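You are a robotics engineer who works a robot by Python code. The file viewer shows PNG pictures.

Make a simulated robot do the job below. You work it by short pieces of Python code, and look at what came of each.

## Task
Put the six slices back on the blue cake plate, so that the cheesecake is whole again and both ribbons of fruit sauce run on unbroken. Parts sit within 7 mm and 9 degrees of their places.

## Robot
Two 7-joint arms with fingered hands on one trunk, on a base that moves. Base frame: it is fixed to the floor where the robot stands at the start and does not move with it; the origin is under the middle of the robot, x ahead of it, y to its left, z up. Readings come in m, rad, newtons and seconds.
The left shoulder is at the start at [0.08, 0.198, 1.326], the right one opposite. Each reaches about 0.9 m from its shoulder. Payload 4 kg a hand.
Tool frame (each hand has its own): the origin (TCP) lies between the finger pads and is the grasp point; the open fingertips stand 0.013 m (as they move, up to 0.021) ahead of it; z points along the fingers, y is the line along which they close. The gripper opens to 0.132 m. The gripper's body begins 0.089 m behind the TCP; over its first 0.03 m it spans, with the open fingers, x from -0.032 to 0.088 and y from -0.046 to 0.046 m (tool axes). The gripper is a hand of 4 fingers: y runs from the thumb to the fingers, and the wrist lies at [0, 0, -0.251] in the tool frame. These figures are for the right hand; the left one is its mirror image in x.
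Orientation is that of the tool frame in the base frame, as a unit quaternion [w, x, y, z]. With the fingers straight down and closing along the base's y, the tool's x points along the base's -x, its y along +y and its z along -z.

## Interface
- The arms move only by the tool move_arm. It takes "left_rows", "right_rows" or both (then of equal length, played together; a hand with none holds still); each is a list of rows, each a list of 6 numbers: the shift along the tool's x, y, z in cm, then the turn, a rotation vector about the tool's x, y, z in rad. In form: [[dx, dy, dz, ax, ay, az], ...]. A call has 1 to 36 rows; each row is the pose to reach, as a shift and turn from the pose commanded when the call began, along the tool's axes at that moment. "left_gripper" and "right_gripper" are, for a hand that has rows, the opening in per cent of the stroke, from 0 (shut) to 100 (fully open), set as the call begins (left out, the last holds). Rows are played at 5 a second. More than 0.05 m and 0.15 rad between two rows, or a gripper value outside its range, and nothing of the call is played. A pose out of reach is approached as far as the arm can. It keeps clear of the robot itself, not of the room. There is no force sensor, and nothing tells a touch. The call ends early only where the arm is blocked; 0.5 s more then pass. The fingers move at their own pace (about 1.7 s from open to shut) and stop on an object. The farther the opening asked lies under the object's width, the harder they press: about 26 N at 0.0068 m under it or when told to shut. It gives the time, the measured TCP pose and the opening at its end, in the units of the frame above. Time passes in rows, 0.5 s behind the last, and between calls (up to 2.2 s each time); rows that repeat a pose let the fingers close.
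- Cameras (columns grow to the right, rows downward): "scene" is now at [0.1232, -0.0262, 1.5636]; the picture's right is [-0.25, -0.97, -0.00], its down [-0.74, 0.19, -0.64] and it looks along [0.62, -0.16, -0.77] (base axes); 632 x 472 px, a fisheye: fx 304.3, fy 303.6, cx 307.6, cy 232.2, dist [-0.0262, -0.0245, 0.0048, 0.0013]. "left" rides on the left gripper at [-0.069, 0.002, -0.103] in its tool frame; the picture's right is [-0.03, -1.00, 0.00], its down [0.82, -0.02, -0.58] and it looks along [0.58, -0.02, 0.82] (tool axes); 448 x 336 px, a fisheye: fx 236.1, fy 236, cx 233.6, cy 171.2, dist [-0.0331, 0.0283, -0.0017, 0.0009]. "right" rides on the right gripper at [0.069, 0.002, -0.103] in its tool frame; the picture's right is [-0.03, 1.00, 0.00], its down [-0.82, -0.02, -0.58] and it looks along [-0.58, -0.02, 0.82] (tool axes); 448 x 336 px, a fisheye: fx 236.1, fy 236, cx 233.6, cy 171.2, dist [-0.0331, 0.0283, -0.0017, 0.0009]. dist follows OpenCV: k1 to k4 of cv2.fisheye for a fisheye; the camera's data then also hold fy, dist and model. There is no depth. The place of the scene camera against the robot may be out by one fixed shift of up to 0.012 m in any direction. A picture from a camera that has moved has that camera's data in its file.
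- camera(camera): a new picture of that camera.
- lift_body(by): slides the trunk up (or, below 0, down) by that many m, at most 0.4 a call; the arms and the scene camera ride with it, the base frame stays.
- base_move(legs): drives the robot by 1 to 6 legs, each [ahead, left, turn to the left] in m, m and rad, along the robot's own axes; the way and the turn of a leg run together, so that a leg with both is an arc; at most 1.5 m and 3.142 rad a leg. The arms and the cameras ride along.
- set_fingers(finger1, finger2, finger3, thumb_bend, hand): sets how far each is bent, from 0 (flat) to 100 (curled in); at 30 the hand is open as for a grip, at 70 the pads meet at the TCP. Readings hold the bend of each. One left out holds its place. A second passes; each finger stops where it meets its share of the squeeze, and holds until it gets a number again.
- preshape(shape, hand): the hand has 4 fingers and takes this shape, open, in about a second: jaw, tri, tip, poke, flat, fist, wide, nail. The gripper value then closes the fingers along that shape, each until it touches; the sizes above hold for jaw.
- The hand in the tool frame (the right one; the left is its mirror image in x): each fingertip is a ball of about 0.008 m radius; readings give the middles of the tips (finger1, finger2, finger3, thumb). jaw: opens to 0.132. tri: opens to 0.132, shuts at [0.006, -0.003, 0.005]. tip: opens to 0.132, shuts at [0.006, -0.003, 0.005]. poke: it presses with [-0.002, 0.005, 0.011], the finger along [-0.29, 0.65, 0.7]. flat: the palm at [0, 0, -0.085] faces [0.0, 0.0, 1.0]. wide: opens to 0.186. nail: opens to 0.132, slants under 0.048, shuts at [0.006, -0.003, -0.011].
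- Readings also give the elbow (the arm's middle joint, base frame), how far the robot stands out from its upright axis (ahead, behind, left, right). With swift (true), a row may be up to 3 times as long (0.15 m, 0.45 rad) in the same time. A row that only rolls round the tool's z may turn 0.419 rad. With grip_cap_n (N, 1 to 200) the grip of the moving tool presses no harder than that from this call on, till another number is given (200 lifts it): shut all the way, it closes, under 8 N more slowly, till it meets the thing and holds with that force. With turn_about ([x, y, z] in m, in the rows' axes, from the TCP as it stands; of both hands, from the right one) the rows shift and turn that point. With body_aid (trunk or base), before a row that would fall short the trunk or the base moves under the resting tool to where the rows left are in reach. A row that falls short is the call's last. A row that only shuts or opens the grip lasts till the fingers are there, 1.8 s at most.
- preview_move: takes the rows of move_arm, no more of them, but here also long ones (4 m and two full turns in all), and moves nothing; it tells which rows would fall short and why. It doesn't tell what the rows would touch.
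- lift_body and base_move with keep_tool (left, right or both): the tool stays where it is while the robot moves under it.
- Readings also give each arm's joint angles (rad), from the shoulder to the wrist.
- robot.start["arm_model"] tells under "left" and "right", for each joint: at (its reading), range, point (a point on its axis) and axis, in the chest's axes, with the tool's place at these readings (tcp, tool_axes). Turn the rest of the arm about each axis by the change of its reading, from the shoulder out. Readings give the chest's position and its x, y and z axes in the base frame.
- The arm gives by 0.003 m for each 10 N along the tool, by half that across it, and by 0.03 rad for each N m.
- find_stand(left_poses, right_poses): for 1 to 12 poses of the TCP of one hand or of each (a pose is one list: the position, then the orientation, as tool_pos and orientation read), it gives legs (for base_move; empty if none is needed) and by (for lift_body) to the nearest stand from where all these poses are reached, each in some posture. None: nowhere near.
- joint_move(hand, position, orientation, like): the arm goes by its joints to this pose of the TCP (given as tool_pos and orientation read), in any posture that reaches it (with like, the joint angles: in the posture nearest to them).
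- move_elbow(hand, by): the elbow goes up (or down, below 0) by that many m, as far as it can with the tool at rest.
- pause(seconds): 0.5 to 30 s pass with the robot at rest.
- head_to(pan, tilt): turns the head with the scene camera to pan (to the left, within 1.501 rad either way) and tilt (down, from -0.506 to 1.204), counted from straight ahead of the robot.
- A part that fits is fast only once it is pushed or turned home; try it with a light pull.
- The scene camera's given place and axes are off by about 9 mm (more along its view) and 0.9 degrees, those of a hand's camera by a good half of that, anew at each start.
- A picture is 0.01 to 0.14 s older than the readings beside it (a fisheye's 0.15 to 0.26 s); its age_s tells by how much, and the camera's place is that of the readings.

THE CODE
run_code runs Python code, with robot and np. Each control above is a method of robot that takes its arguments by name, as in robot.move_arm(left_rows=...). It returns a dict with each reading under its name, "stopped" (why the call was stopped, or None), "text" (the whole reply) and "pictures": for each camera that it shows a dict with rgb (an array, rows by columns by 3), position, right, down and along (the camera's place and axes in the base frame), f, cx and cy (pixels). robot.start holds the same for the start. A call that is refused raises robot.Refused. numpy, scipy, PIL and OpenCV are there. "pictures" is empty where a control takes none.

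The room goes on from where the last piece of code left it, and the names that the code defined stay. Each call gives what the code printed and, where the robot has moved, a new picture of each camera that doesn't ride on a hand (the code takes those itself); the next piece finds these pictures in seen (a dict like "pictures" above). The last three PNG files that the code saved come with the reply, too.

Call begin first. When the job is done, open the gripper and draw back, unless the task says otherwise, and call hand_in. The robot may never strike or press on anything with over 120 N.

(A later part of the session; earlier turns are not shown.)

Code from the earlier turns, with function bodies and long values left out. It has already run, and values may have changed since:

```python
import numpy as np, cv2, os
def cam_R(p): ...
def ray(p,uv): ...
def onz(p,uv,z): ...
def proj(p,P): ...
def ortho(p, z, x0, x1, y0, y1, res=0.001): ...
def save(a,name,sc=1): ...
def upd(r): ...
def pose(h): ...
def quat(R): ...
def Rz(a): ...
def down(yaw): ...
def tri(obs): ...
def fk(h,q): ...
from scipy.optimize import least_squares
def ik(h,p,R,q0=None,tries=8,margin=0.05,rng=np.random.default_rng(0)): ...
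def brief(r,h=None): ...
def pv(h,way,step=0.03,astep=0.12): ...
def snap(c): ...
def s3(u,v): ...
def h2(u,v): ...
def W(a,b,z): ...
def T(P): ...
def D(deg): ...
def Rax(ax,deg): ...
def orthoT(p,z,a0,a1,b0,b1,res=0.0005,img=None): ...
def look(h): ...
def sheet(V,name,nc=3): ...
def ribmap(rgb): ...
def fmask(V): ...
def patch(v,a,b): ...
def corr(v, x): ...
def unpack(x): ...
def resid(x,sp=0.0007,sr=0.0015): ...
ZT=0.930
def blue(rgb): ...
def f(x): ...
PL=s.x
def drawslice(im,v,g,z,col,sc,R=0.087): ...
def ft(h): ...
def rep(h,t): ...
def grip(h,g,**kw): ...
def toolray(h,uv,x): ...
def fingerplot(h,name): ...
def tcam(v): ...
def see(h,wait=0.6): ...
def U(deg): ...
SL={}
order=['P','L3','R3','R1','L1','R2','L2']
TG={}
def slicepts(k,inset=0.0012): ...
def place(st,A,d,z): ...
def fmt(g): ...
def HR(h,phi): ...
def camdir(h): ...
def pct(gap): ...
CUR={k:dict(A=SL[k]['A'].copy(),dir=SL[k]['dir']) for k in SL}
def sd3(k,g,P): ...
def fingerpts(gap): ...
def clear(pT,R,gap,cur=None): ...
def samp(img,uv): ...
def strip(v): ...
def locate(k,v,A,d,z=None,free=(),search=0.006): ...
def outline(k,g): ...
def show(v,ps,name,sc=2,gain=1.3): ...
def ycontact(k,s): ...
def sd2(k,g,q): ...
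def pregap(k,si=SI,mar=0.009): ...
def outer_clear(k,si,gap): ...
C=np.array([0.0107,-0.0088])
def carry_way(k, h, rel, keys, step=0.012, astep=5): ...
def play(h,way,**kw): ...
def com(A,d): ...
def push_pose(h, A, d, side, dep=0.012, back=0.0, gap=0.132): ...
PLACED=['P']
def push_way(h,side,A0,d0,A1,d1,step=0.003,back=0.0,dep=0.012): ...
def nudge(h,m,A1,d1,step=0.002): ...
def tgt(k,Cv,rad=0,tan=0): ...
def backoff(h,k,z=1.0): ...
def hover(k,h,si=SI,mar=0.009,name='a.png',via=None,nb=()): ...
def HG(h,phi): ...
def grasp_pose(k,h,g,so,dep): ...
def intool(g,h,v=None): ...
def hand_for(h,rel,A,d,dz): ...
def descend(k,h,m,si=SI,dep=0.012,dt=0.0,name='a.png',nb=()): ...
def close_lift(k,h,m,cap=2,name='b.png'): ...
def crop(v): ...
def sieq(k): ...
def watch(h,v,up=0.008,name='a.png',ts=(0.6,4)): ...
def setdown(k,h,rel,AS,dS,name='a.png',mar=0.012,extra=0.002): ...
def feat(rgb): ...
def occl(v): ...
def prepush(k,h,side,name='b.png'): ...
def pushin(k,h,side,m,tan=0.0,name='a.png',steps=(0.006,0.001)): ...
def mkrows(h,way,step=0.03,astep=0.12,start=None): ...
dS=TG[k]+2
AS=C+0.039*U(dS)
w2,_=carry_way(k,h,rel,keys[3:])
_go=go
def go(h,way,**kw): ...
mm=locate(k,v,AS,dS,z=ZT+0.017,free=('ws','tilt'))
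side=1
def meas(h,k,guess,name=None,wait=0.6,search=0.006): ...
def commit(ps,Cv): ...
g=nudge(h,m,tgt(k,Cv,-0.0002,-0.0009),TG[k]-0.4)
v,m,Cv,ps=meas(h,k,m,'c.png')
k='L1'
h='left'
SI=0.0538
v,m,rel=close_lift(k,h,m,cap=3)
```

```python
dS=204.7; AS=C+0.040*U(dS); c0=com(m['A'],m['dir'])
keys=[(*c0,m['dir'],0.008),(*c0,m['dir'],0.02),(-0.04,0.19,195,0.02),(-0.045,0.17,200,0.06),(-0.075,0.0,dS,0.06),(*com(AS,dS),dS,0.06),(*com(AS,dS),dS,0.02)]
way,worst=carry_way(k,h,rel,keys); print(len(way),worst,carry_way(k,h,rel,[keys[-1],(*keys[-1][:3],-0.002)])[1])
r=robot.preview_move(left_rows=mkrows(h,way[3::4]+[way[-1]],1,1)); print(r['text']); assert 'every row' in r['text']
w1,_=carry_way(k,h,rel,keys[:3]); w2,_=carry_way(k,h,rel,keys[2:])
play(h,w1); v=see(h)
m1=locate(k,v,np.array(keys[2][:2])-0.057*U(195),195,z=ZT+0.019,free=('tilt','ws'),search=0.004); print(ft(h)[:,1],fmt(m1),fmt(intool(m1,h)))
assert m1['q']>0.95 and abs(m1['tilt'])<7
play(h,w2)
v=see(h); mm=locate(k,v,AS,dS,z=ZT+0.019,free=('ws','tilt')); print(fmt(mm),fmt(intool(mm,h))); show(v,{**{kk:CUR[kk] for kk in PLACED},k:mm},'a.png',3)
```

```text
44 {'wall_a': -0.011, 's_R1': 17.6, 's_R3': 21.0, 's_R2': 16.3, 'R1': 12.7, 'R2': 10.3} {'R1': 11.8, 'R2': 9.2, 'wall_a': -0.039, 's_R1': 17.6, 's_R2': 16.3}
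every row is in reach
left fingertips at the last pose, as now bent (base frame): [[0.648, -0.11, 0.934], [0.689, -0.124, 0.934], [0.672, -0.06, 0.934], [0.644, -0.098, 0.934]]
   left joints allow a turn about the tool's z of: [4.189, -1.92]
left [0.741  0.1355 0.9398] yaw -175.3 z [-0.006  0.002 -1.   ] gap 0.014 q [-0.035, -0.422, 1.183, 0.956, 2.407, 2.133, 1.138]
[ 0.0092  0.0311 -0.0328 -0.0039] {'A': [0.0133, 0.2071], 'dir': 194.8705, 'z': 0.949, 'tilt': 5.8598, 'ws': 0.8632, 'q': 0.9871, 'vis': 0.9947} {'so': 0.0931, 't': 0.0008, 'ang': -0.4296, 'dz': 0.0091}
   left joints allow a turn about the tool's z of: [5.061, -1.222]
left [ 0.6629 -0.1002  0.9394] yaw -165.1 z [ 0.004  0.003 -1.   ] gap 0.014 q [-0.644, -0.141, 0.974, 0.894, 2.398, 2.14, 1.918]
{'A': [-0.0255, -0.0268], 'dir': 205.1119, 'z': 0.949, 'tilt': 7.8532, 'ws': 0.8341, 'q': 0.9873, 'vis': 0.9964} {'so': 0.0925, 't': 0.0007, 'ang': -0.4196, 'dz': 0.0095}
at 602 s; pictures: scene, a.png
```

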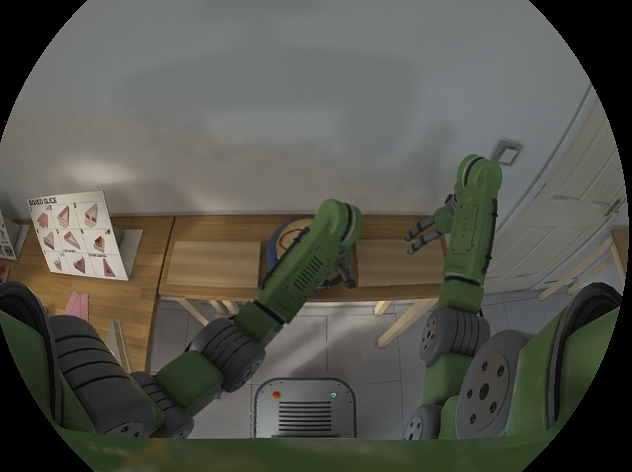

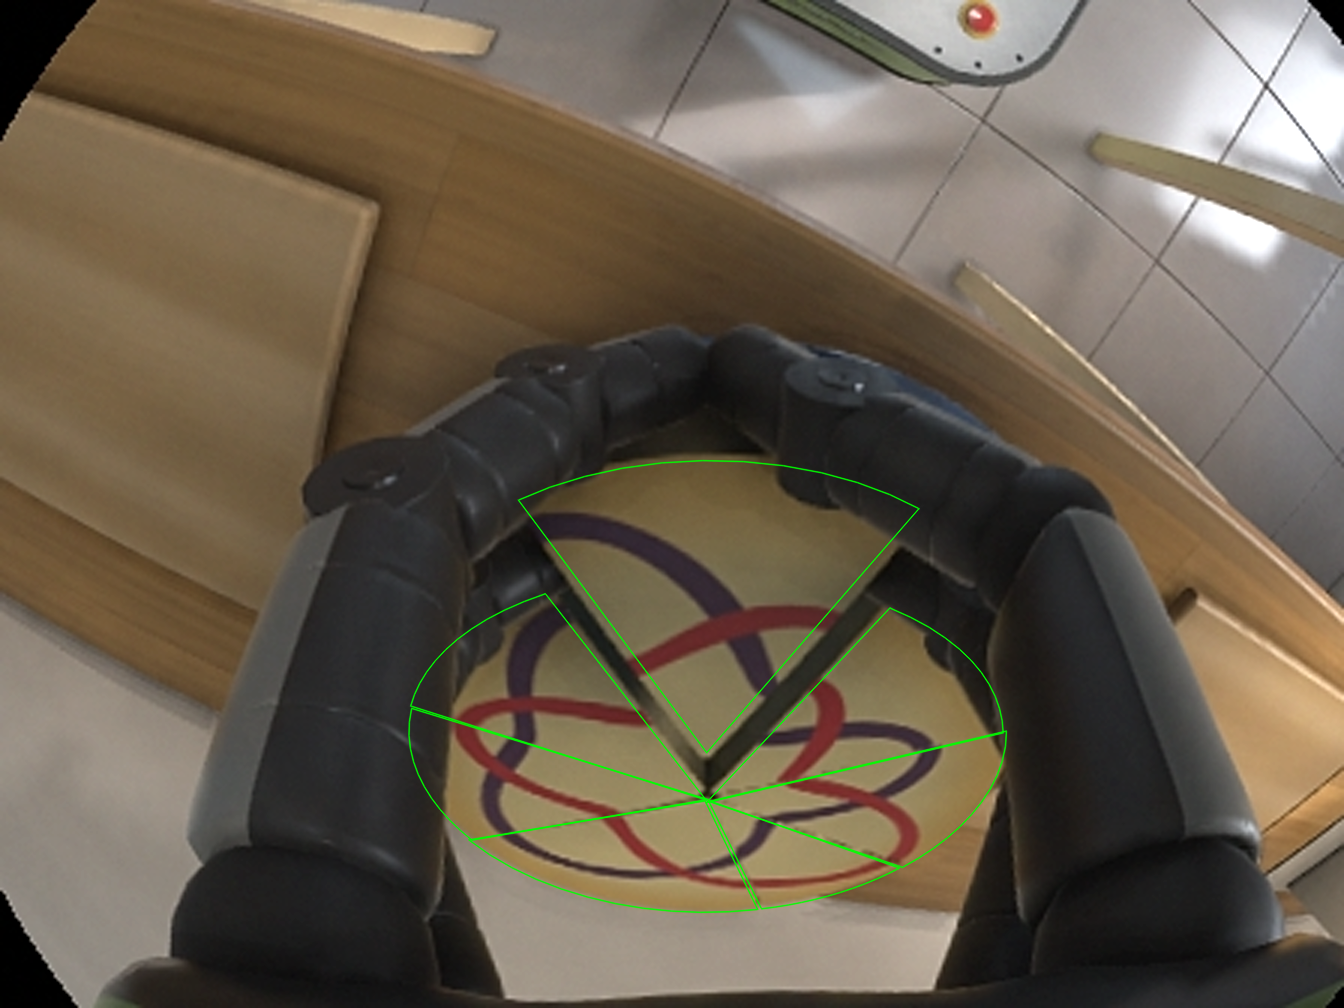

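```python
v,m=setdown(k,h,rel,AS,dS,extra=0.0005,mar=0.010)
side=-1; v,m,Cv,ps=prepush(k,h,side)
```

```text
set {'A': [-0.0223, -0.0233], 'dir': 205.044, 'z': 0.93, 'tilt': 0.0, 'ws': 1.0168, 'q': 0.9784, 'vis': 0.9256} {'so': 0.0963, 't': 0.0002, 'ang': -0.0346, 'dz': 0.0077}
released {'A': [-0.0245, -0.0236], 'dir': 205.2468, 'z': 0.93, 'tilt': 0.0, 'ws': 1.013, 'q': 0.9769, 'vis': 0.9302} {'so': 0.0956, 't': 0.0003, 'ang': 0.1689, 'dz': 0.0107}
  L1: rad 37.1 tan -0.0 ang -0.5;  L3: rad 0.6 tan 0.4 ang 0.1;  L2: rad -0.1 tan -0.7 ang 0.3;  R2: rad 0.7 tan -0.2 ang -0.4;  R3: rad 1.2 tan -0.3 ang 0.1;  R1: rad -0.5 tan -1.0 ang 0.0; q 0.989 Cv [ 0.0109 -0.0089]
start {'L1': 7.9, 'L2': 10.8, 'L3': 11.5, 'P': 10.9, 'R1': 13.6, 'R2': 15.0, 'R3': 10.8, 'wall_a': 0.032} end {'L3': 10.8, 'P': 10.8, 'R1': 17.5, 'R2': 15.1, 'R3': 28.2, 'wall_a': 0.072}
at 617 s; pictures: scene, a.png, b.png
```

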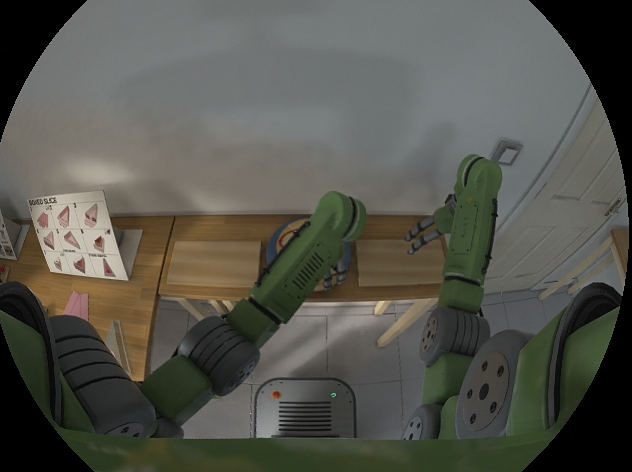

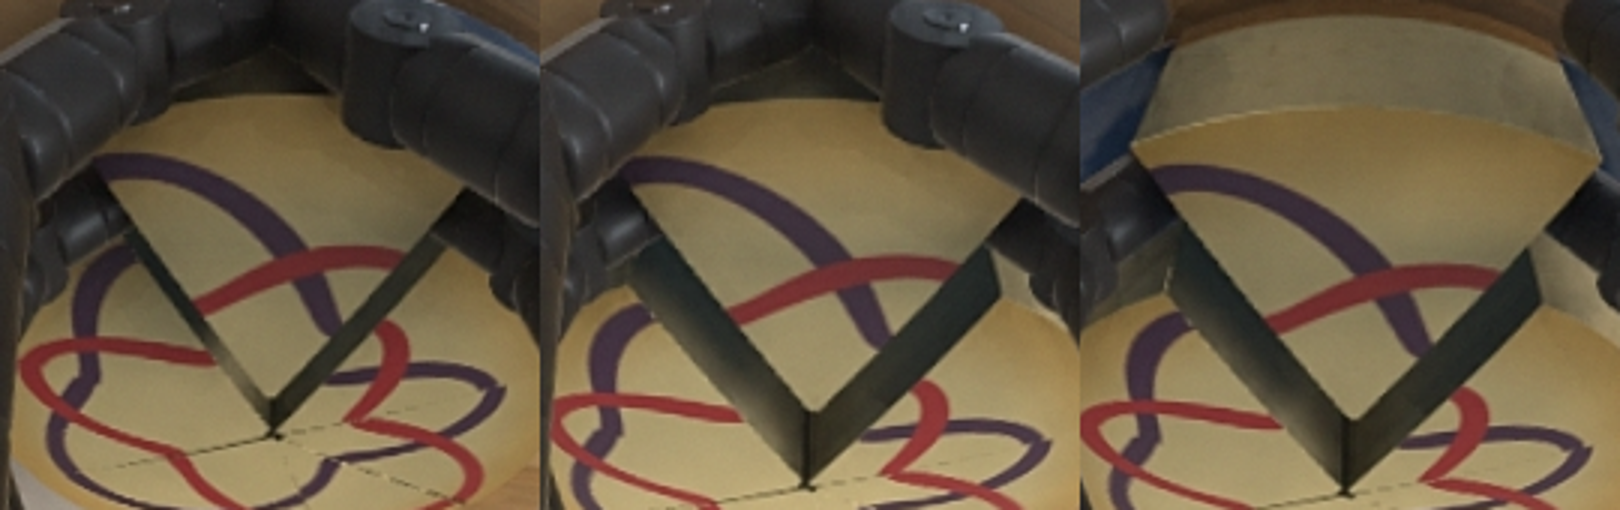

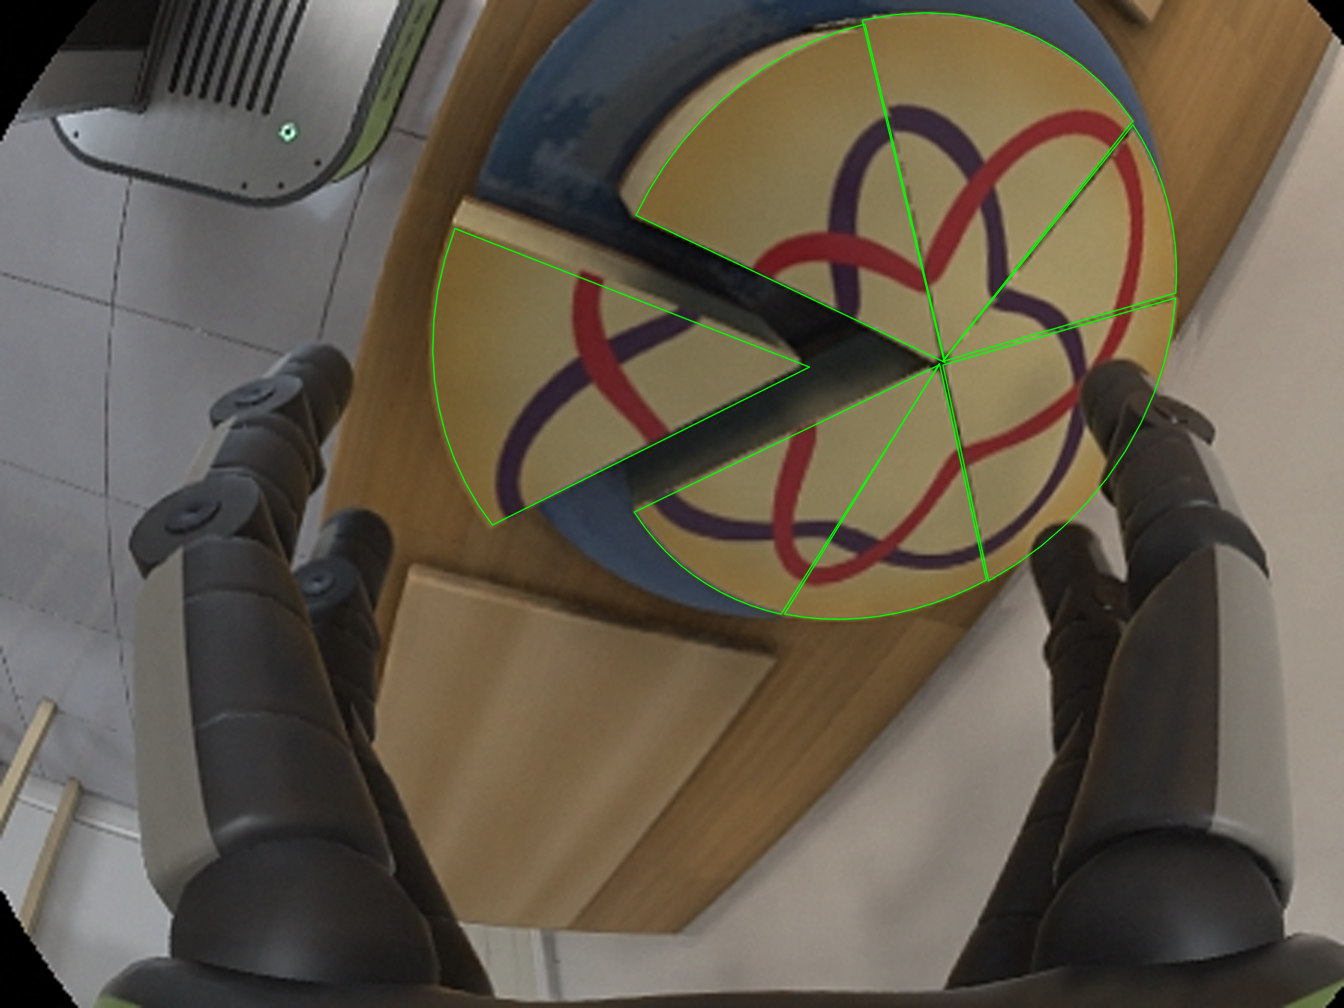

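```python
v,m,Cv,ps=pushin(k,h,side,m,tan=-0.0004,steps=(0.007,0.003))
```

```text
L1: rad 36.1 tan -0.0 ang -0.3;  L2: rad -0.9 tan -0.9 ang 0.4;  R2: rad 0.0 tan -0.4 ang -0.5;  R3: rad 0.4 tan 0.1 ang -0.0;  R1: rad -0.9 tan -0.8 ang -0.2; q 0.984 Cv [ 0.0085 -0.008 ]
  L1: rad 15.5 tan -0.8 ang -0.8;  L3: rad 0.6 tan 0.3 ang 0.3;  L2: rad 0.1 tan -0.8 ang 0.4;  R2: rad 0.9 tan -0.1 ang -0.5;  R3: rad 1.3 tan -0.3 ang 0.1;  R1: rad -0.5 tan -0.8 ang -0.3; q 0.987 Cv [ 0.0102 -0.0084]
  L1: rad 7.3 tan -0.3 ang -0.3;  L3: rad 0.4 tan 0.3 ang 0.2;  L2: rad -0.2 tan -0.8 ang 0.3;  R2: rad 0.6 tan -0.2 ang -0.6;  R3: rad 1.0 tan -0.3 ang 0.1;  R1: rad -0.6 tan -0.7 ang -0.4; q 0.986 Cv [ 0.0106 -0.0087]
  L1: rad 1.7 tan 0.6 ang -0.3;  P: rad 0.1 tan -0.3 ang -0.1;  L3: rad -0.1 tan 0.5 ang 0.2;  L2: rad -0.6 tan -0.8 ang 0.5;  R2: rad 0.2 tan -0.2 ang -0.4;  R3: rad 0.6 tan -0.2 ang 0.1;  R1: rad -0.9 tan -0.6 ang -0.3; q 0.985 Cv [ 0.0096 -0.0079]
at 626 s; pictures: scene, a.png
```

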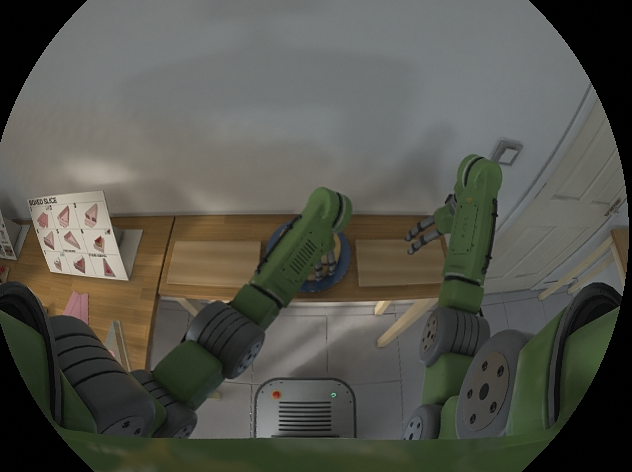

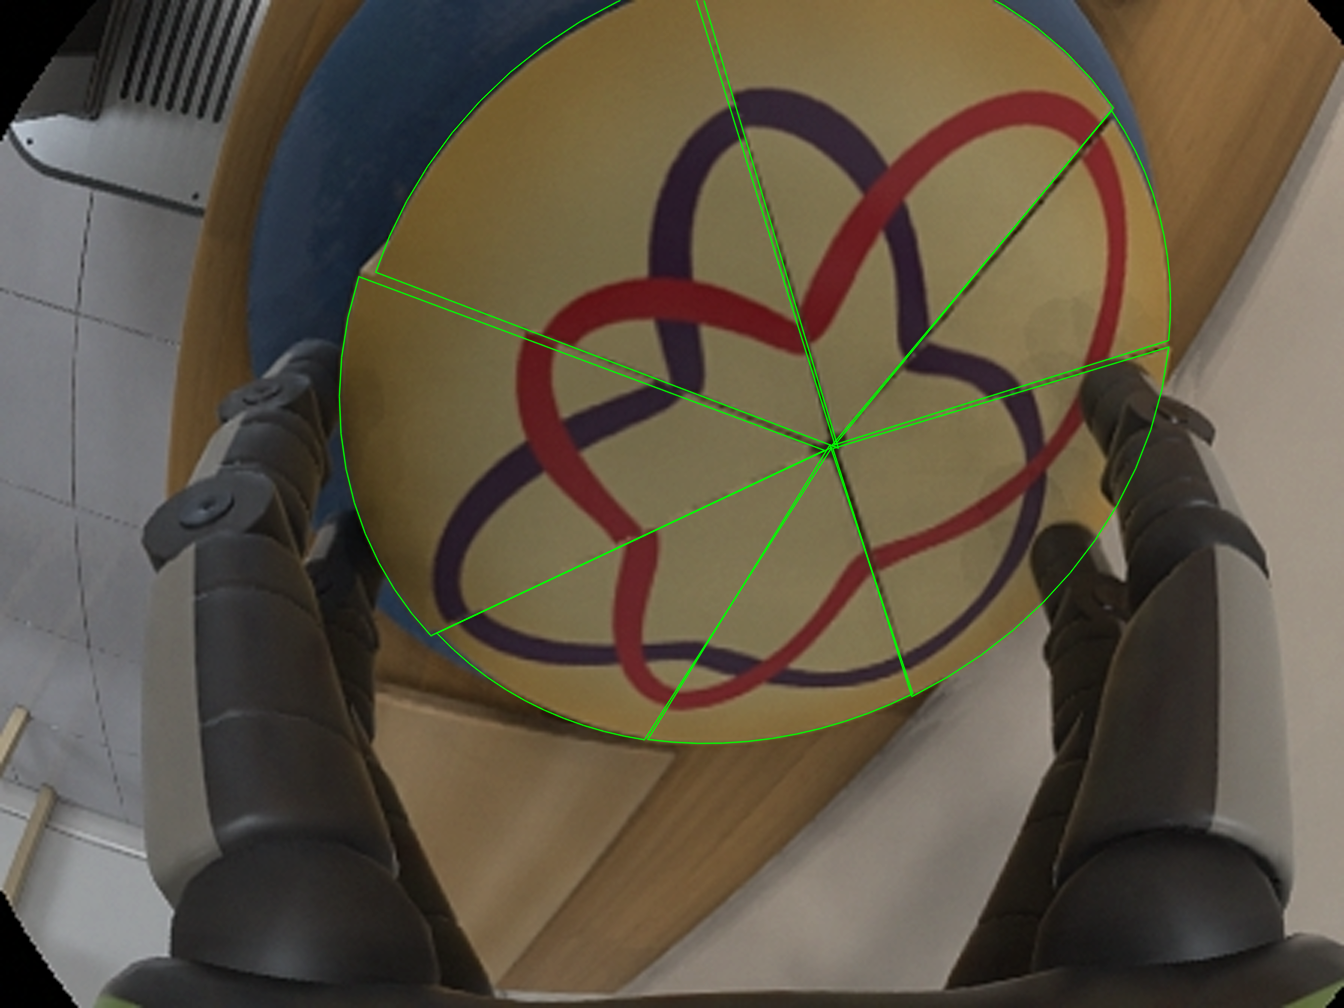

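```python
g=nudge(h,m,tgt(k,Cv,0.0006,0.0002),TG[k]-0.2); v,m,Cv,ps=meas(h,k,g,search=0.002)
backoff(h,k); v,m,Cv,ps=meas(h,k,m); commit(ps,Cv); CUR[k]=dict(A=m['A']-Cv+C,dir=m['dir']); PLACED.append(k)
def audit(h,name):
    v=see(h,2.0); ps={kk:locate(kk,v,CUR[kk]['A'],CUR[kk]['dir'],search=0.002,free=('ws',)) for kk in order}
    gp=ps['P']; Cv=com(gp['A'],gp['dir'])-com(SL['P']['A'],SL['P']['dir'])+C
    for kk,g in ps.items():
        print(kk,'centre off mm',round(1000*np.linalg.norm(com(g['A'],g['dir'])-com(Cv,TG[kk])),1),'ang',round((g['dir']-TG[kk]+180)%360-180,1),'width',round(g['ws'],3),'q',round(g['q'],3),'vis',round(g['vis'],2))
    print('P vs start',(1000*(com(gp['A'],gp['dir'])-com(SL['P']['A'],SL['P']['dir']))).round(1))
    bm=v['rgb'][...,2].astype(float)/(v['rgb'][...,0]+3.); mk=(bm>1.05).astype(np.uint8); ys,xs=np.nonzero(mk-cv2.erode(mk,np.ones((3,3),np.uint8)))
    q=T(onz(v,np.c_[xs,ys],PL[2]))[:,:2]; rr=np.linalg.norm(q-PL[:2],axis=1); q=q[(abs(rr-PL[3])<0.004)&(q[:,0]<0.05)]
    s=least_squares(lambda x:np.linalg.norm(q-x,axis=1)-PL[3],PL[:2],loss='cauchy',f_scale=0.001); print('plate vs start',(1000*(s.x-PL[:2])).round(1),'cake centre vs plate centre',(1000*(Cv-s.x)).round(1))
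    save(np.clip(orthoT(v,ZT,-0.115,0.135,-0.135,0.115,0.0003)*1.35,0,255).astype(np.uint8),name); return v
go(h,[(W(-0.0,-0.005,1.05),Rax([0,1,0],12)@HR(h,180))],quiet=True)
v=audit(h,'a.png'); save(v['rgb'],'b.png',2)
```

```text
L1: rad 1.8 tan 0.2 ang -0.2;  P: rad 0.5 tan -0.4 ang 0.2;  L3: rad 0.3 tan 0.3 ang 0.4;  L2: rad 0.0 tan -0.9 ang 0.4;  R2: rad 0.8 tan -0.1 ang -0.5;  R3: rad 1.0 tan -0.1 ang 0.0;  R1: rad -0.5 tan -0.8 ang -0.2; q 0.985 Cv [ 0.0099 -0.0079]
  L1: rad 1.4 tan 0.2 ang -0.2;  P: rad 0.2 tan -0.4 ang 0.1;  L3: rad -0.0 tan 0.5 ang 0.2;  L2: rad -0.3 tan -0.8 ang 0.5;  R2: rad 0.5 tan -0.1 ang -0.5;  R3: rad 0.8 tan -0.1 ang -0.0;  R1: rad -0.7 tan -0.9 ang -0.2; q 0.992 Cv [ 0.0102 -0.0083]
P centre off mm 0.5 ang 0.1 width 0.999 q 0.998 vis 1.0
L3 centre off mm 0.5 ang 0.0 width 0.975 q 0.993 vis 1.0
R3 centre off mm 1.1 ang -0.0 width 1.002 q 0.999 vis 1.0
R1 centre off mm 1.1 ang -0.2 width 1.007 q 0.995 vis 1.0
L1 centre off mm 1.6 ang -0.2 width 0.997 q 0.997 vis 1.0
R2 centre off mm 0.9 ang -0.5 width 1.006 q 0.998 vis 1.0
L2 centre off mm 0.4 ang 0.4 width 0.999 q 0.995 vis 1.0
P vs start [0.1 0.4]
plate vs start [1.  0.3] cake centre vs plate centre [-0.1 -0.5]
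at 635 s; pictures: scene, a.png, b.png
```

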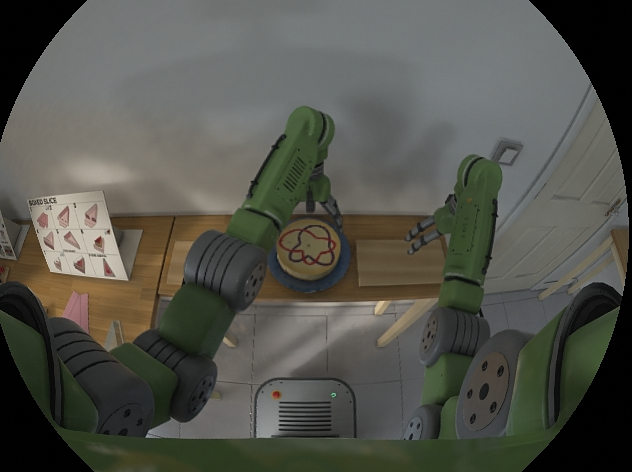

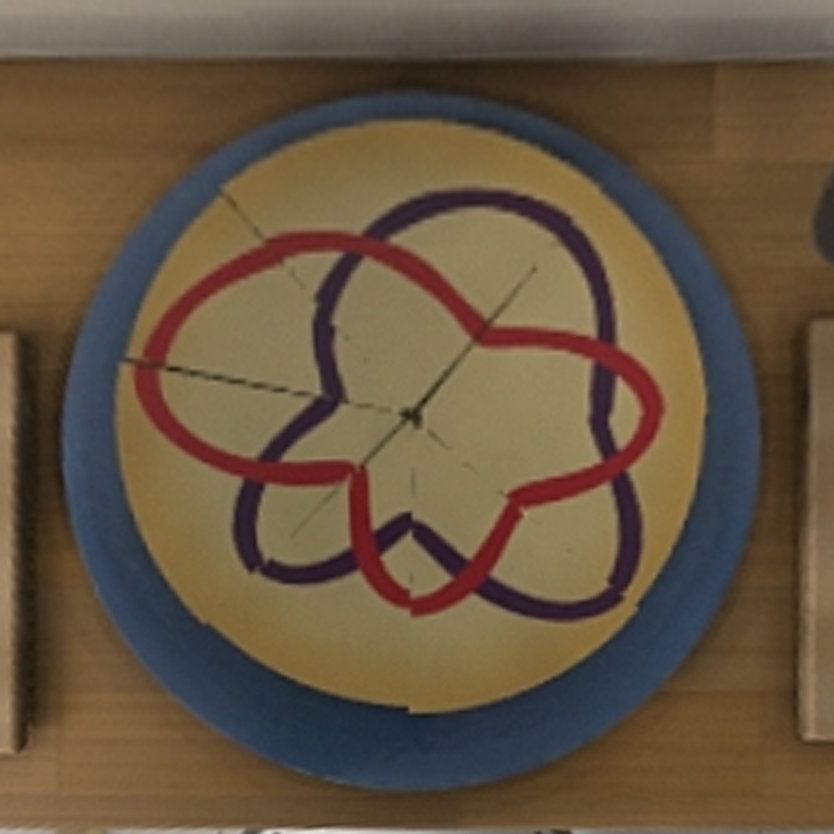

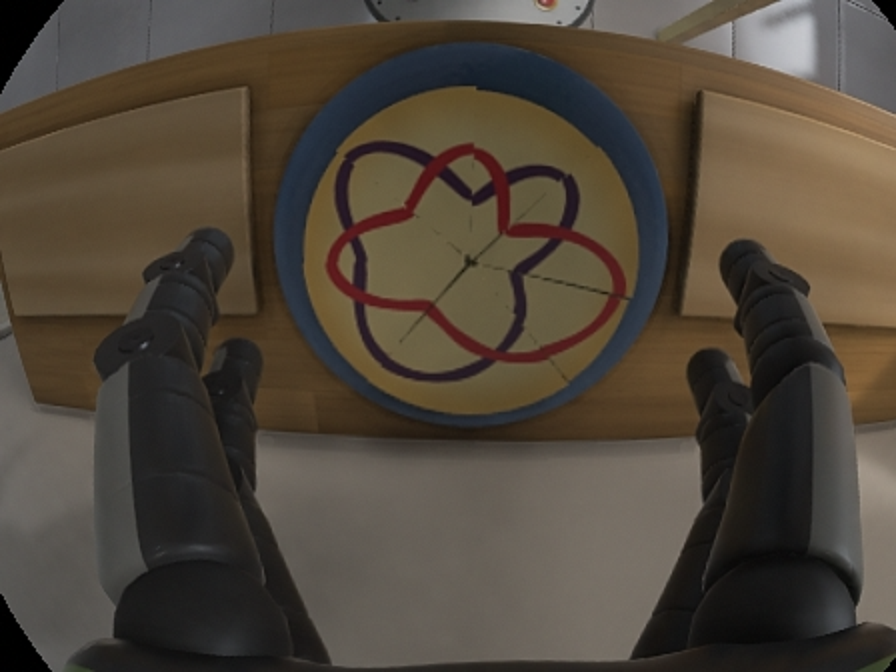

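```python
go('left',[(W(-0.05,0.05,1.05),HR('left',180)),(W(-0.08,0.30,1.05),HR('left',180))],grip=100)
go('right',[(W(-0.08,-0.33,1.05),HR('right',180))],grip=100)
upd(robot.pause(seconds=8)); pf=snap('scene')
save(np.clip(cv2.resize(pf['rgb'][205:305,240:380],None,fx=8,fy=8,interpolation=cv2.INTER_CUBIC)*1.4,0,255).astype(np.uint8),'a.png')
```

```text
left joints allow a turn about the tool's z of: [3.316, -2.967]
left [0.7418 0.2506 1.0478] yaw 169.4 z [-0.004  0.002 -1.   ] gap 0.1315 q [0.269, -0.553, 1.585, 0.897, 2.155, 2.501, 0.319]
   right joints allow a turn about the tool's z of: [2.967, -3.316]
right [ 0.6254 -0.3711  1.0502] yaw -10.9 z [-0.    -0.002 -1.   ] gap 0.1314 q [0.363, -0.473, 1.504, 0.927, 2.114, 2.555, 0.185]
at 648 s; pictures: scene, a.png
```

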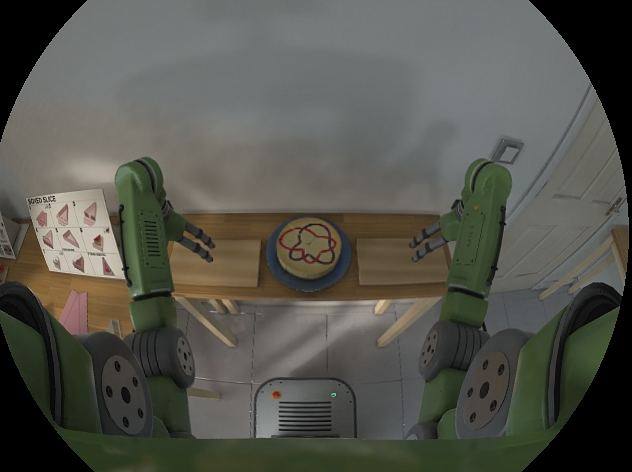

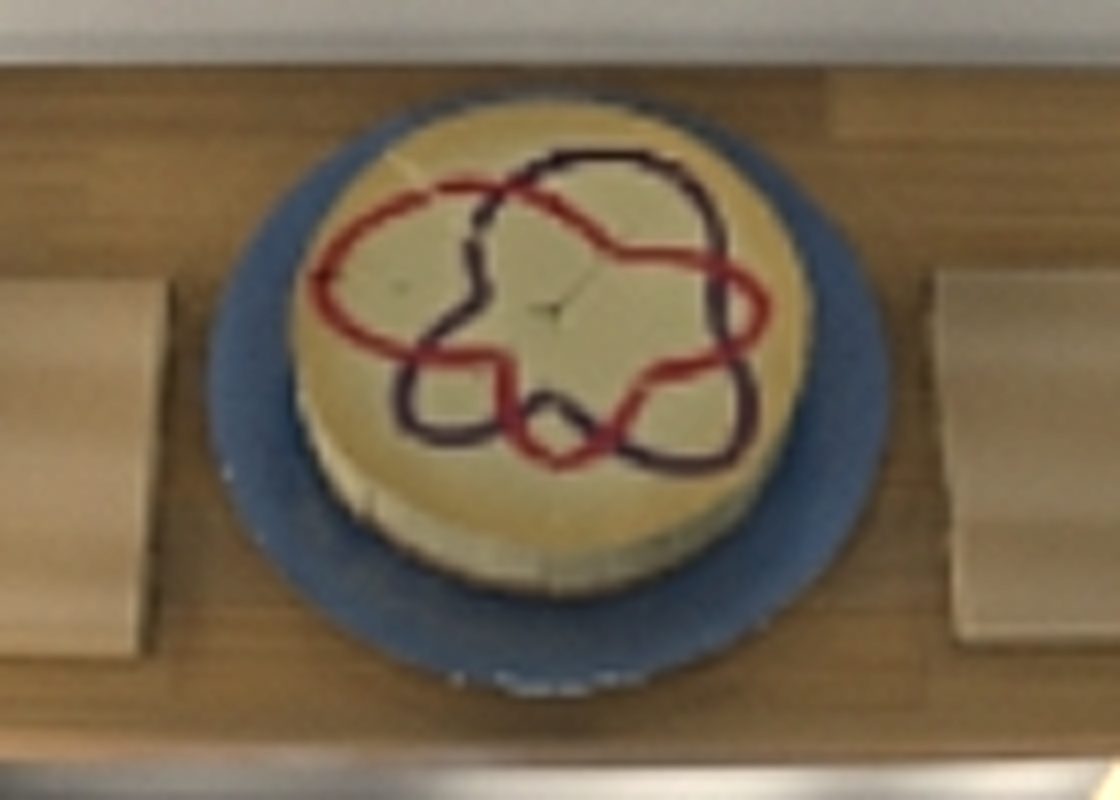

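Request:
hand_in()

```text
Handed in.
```

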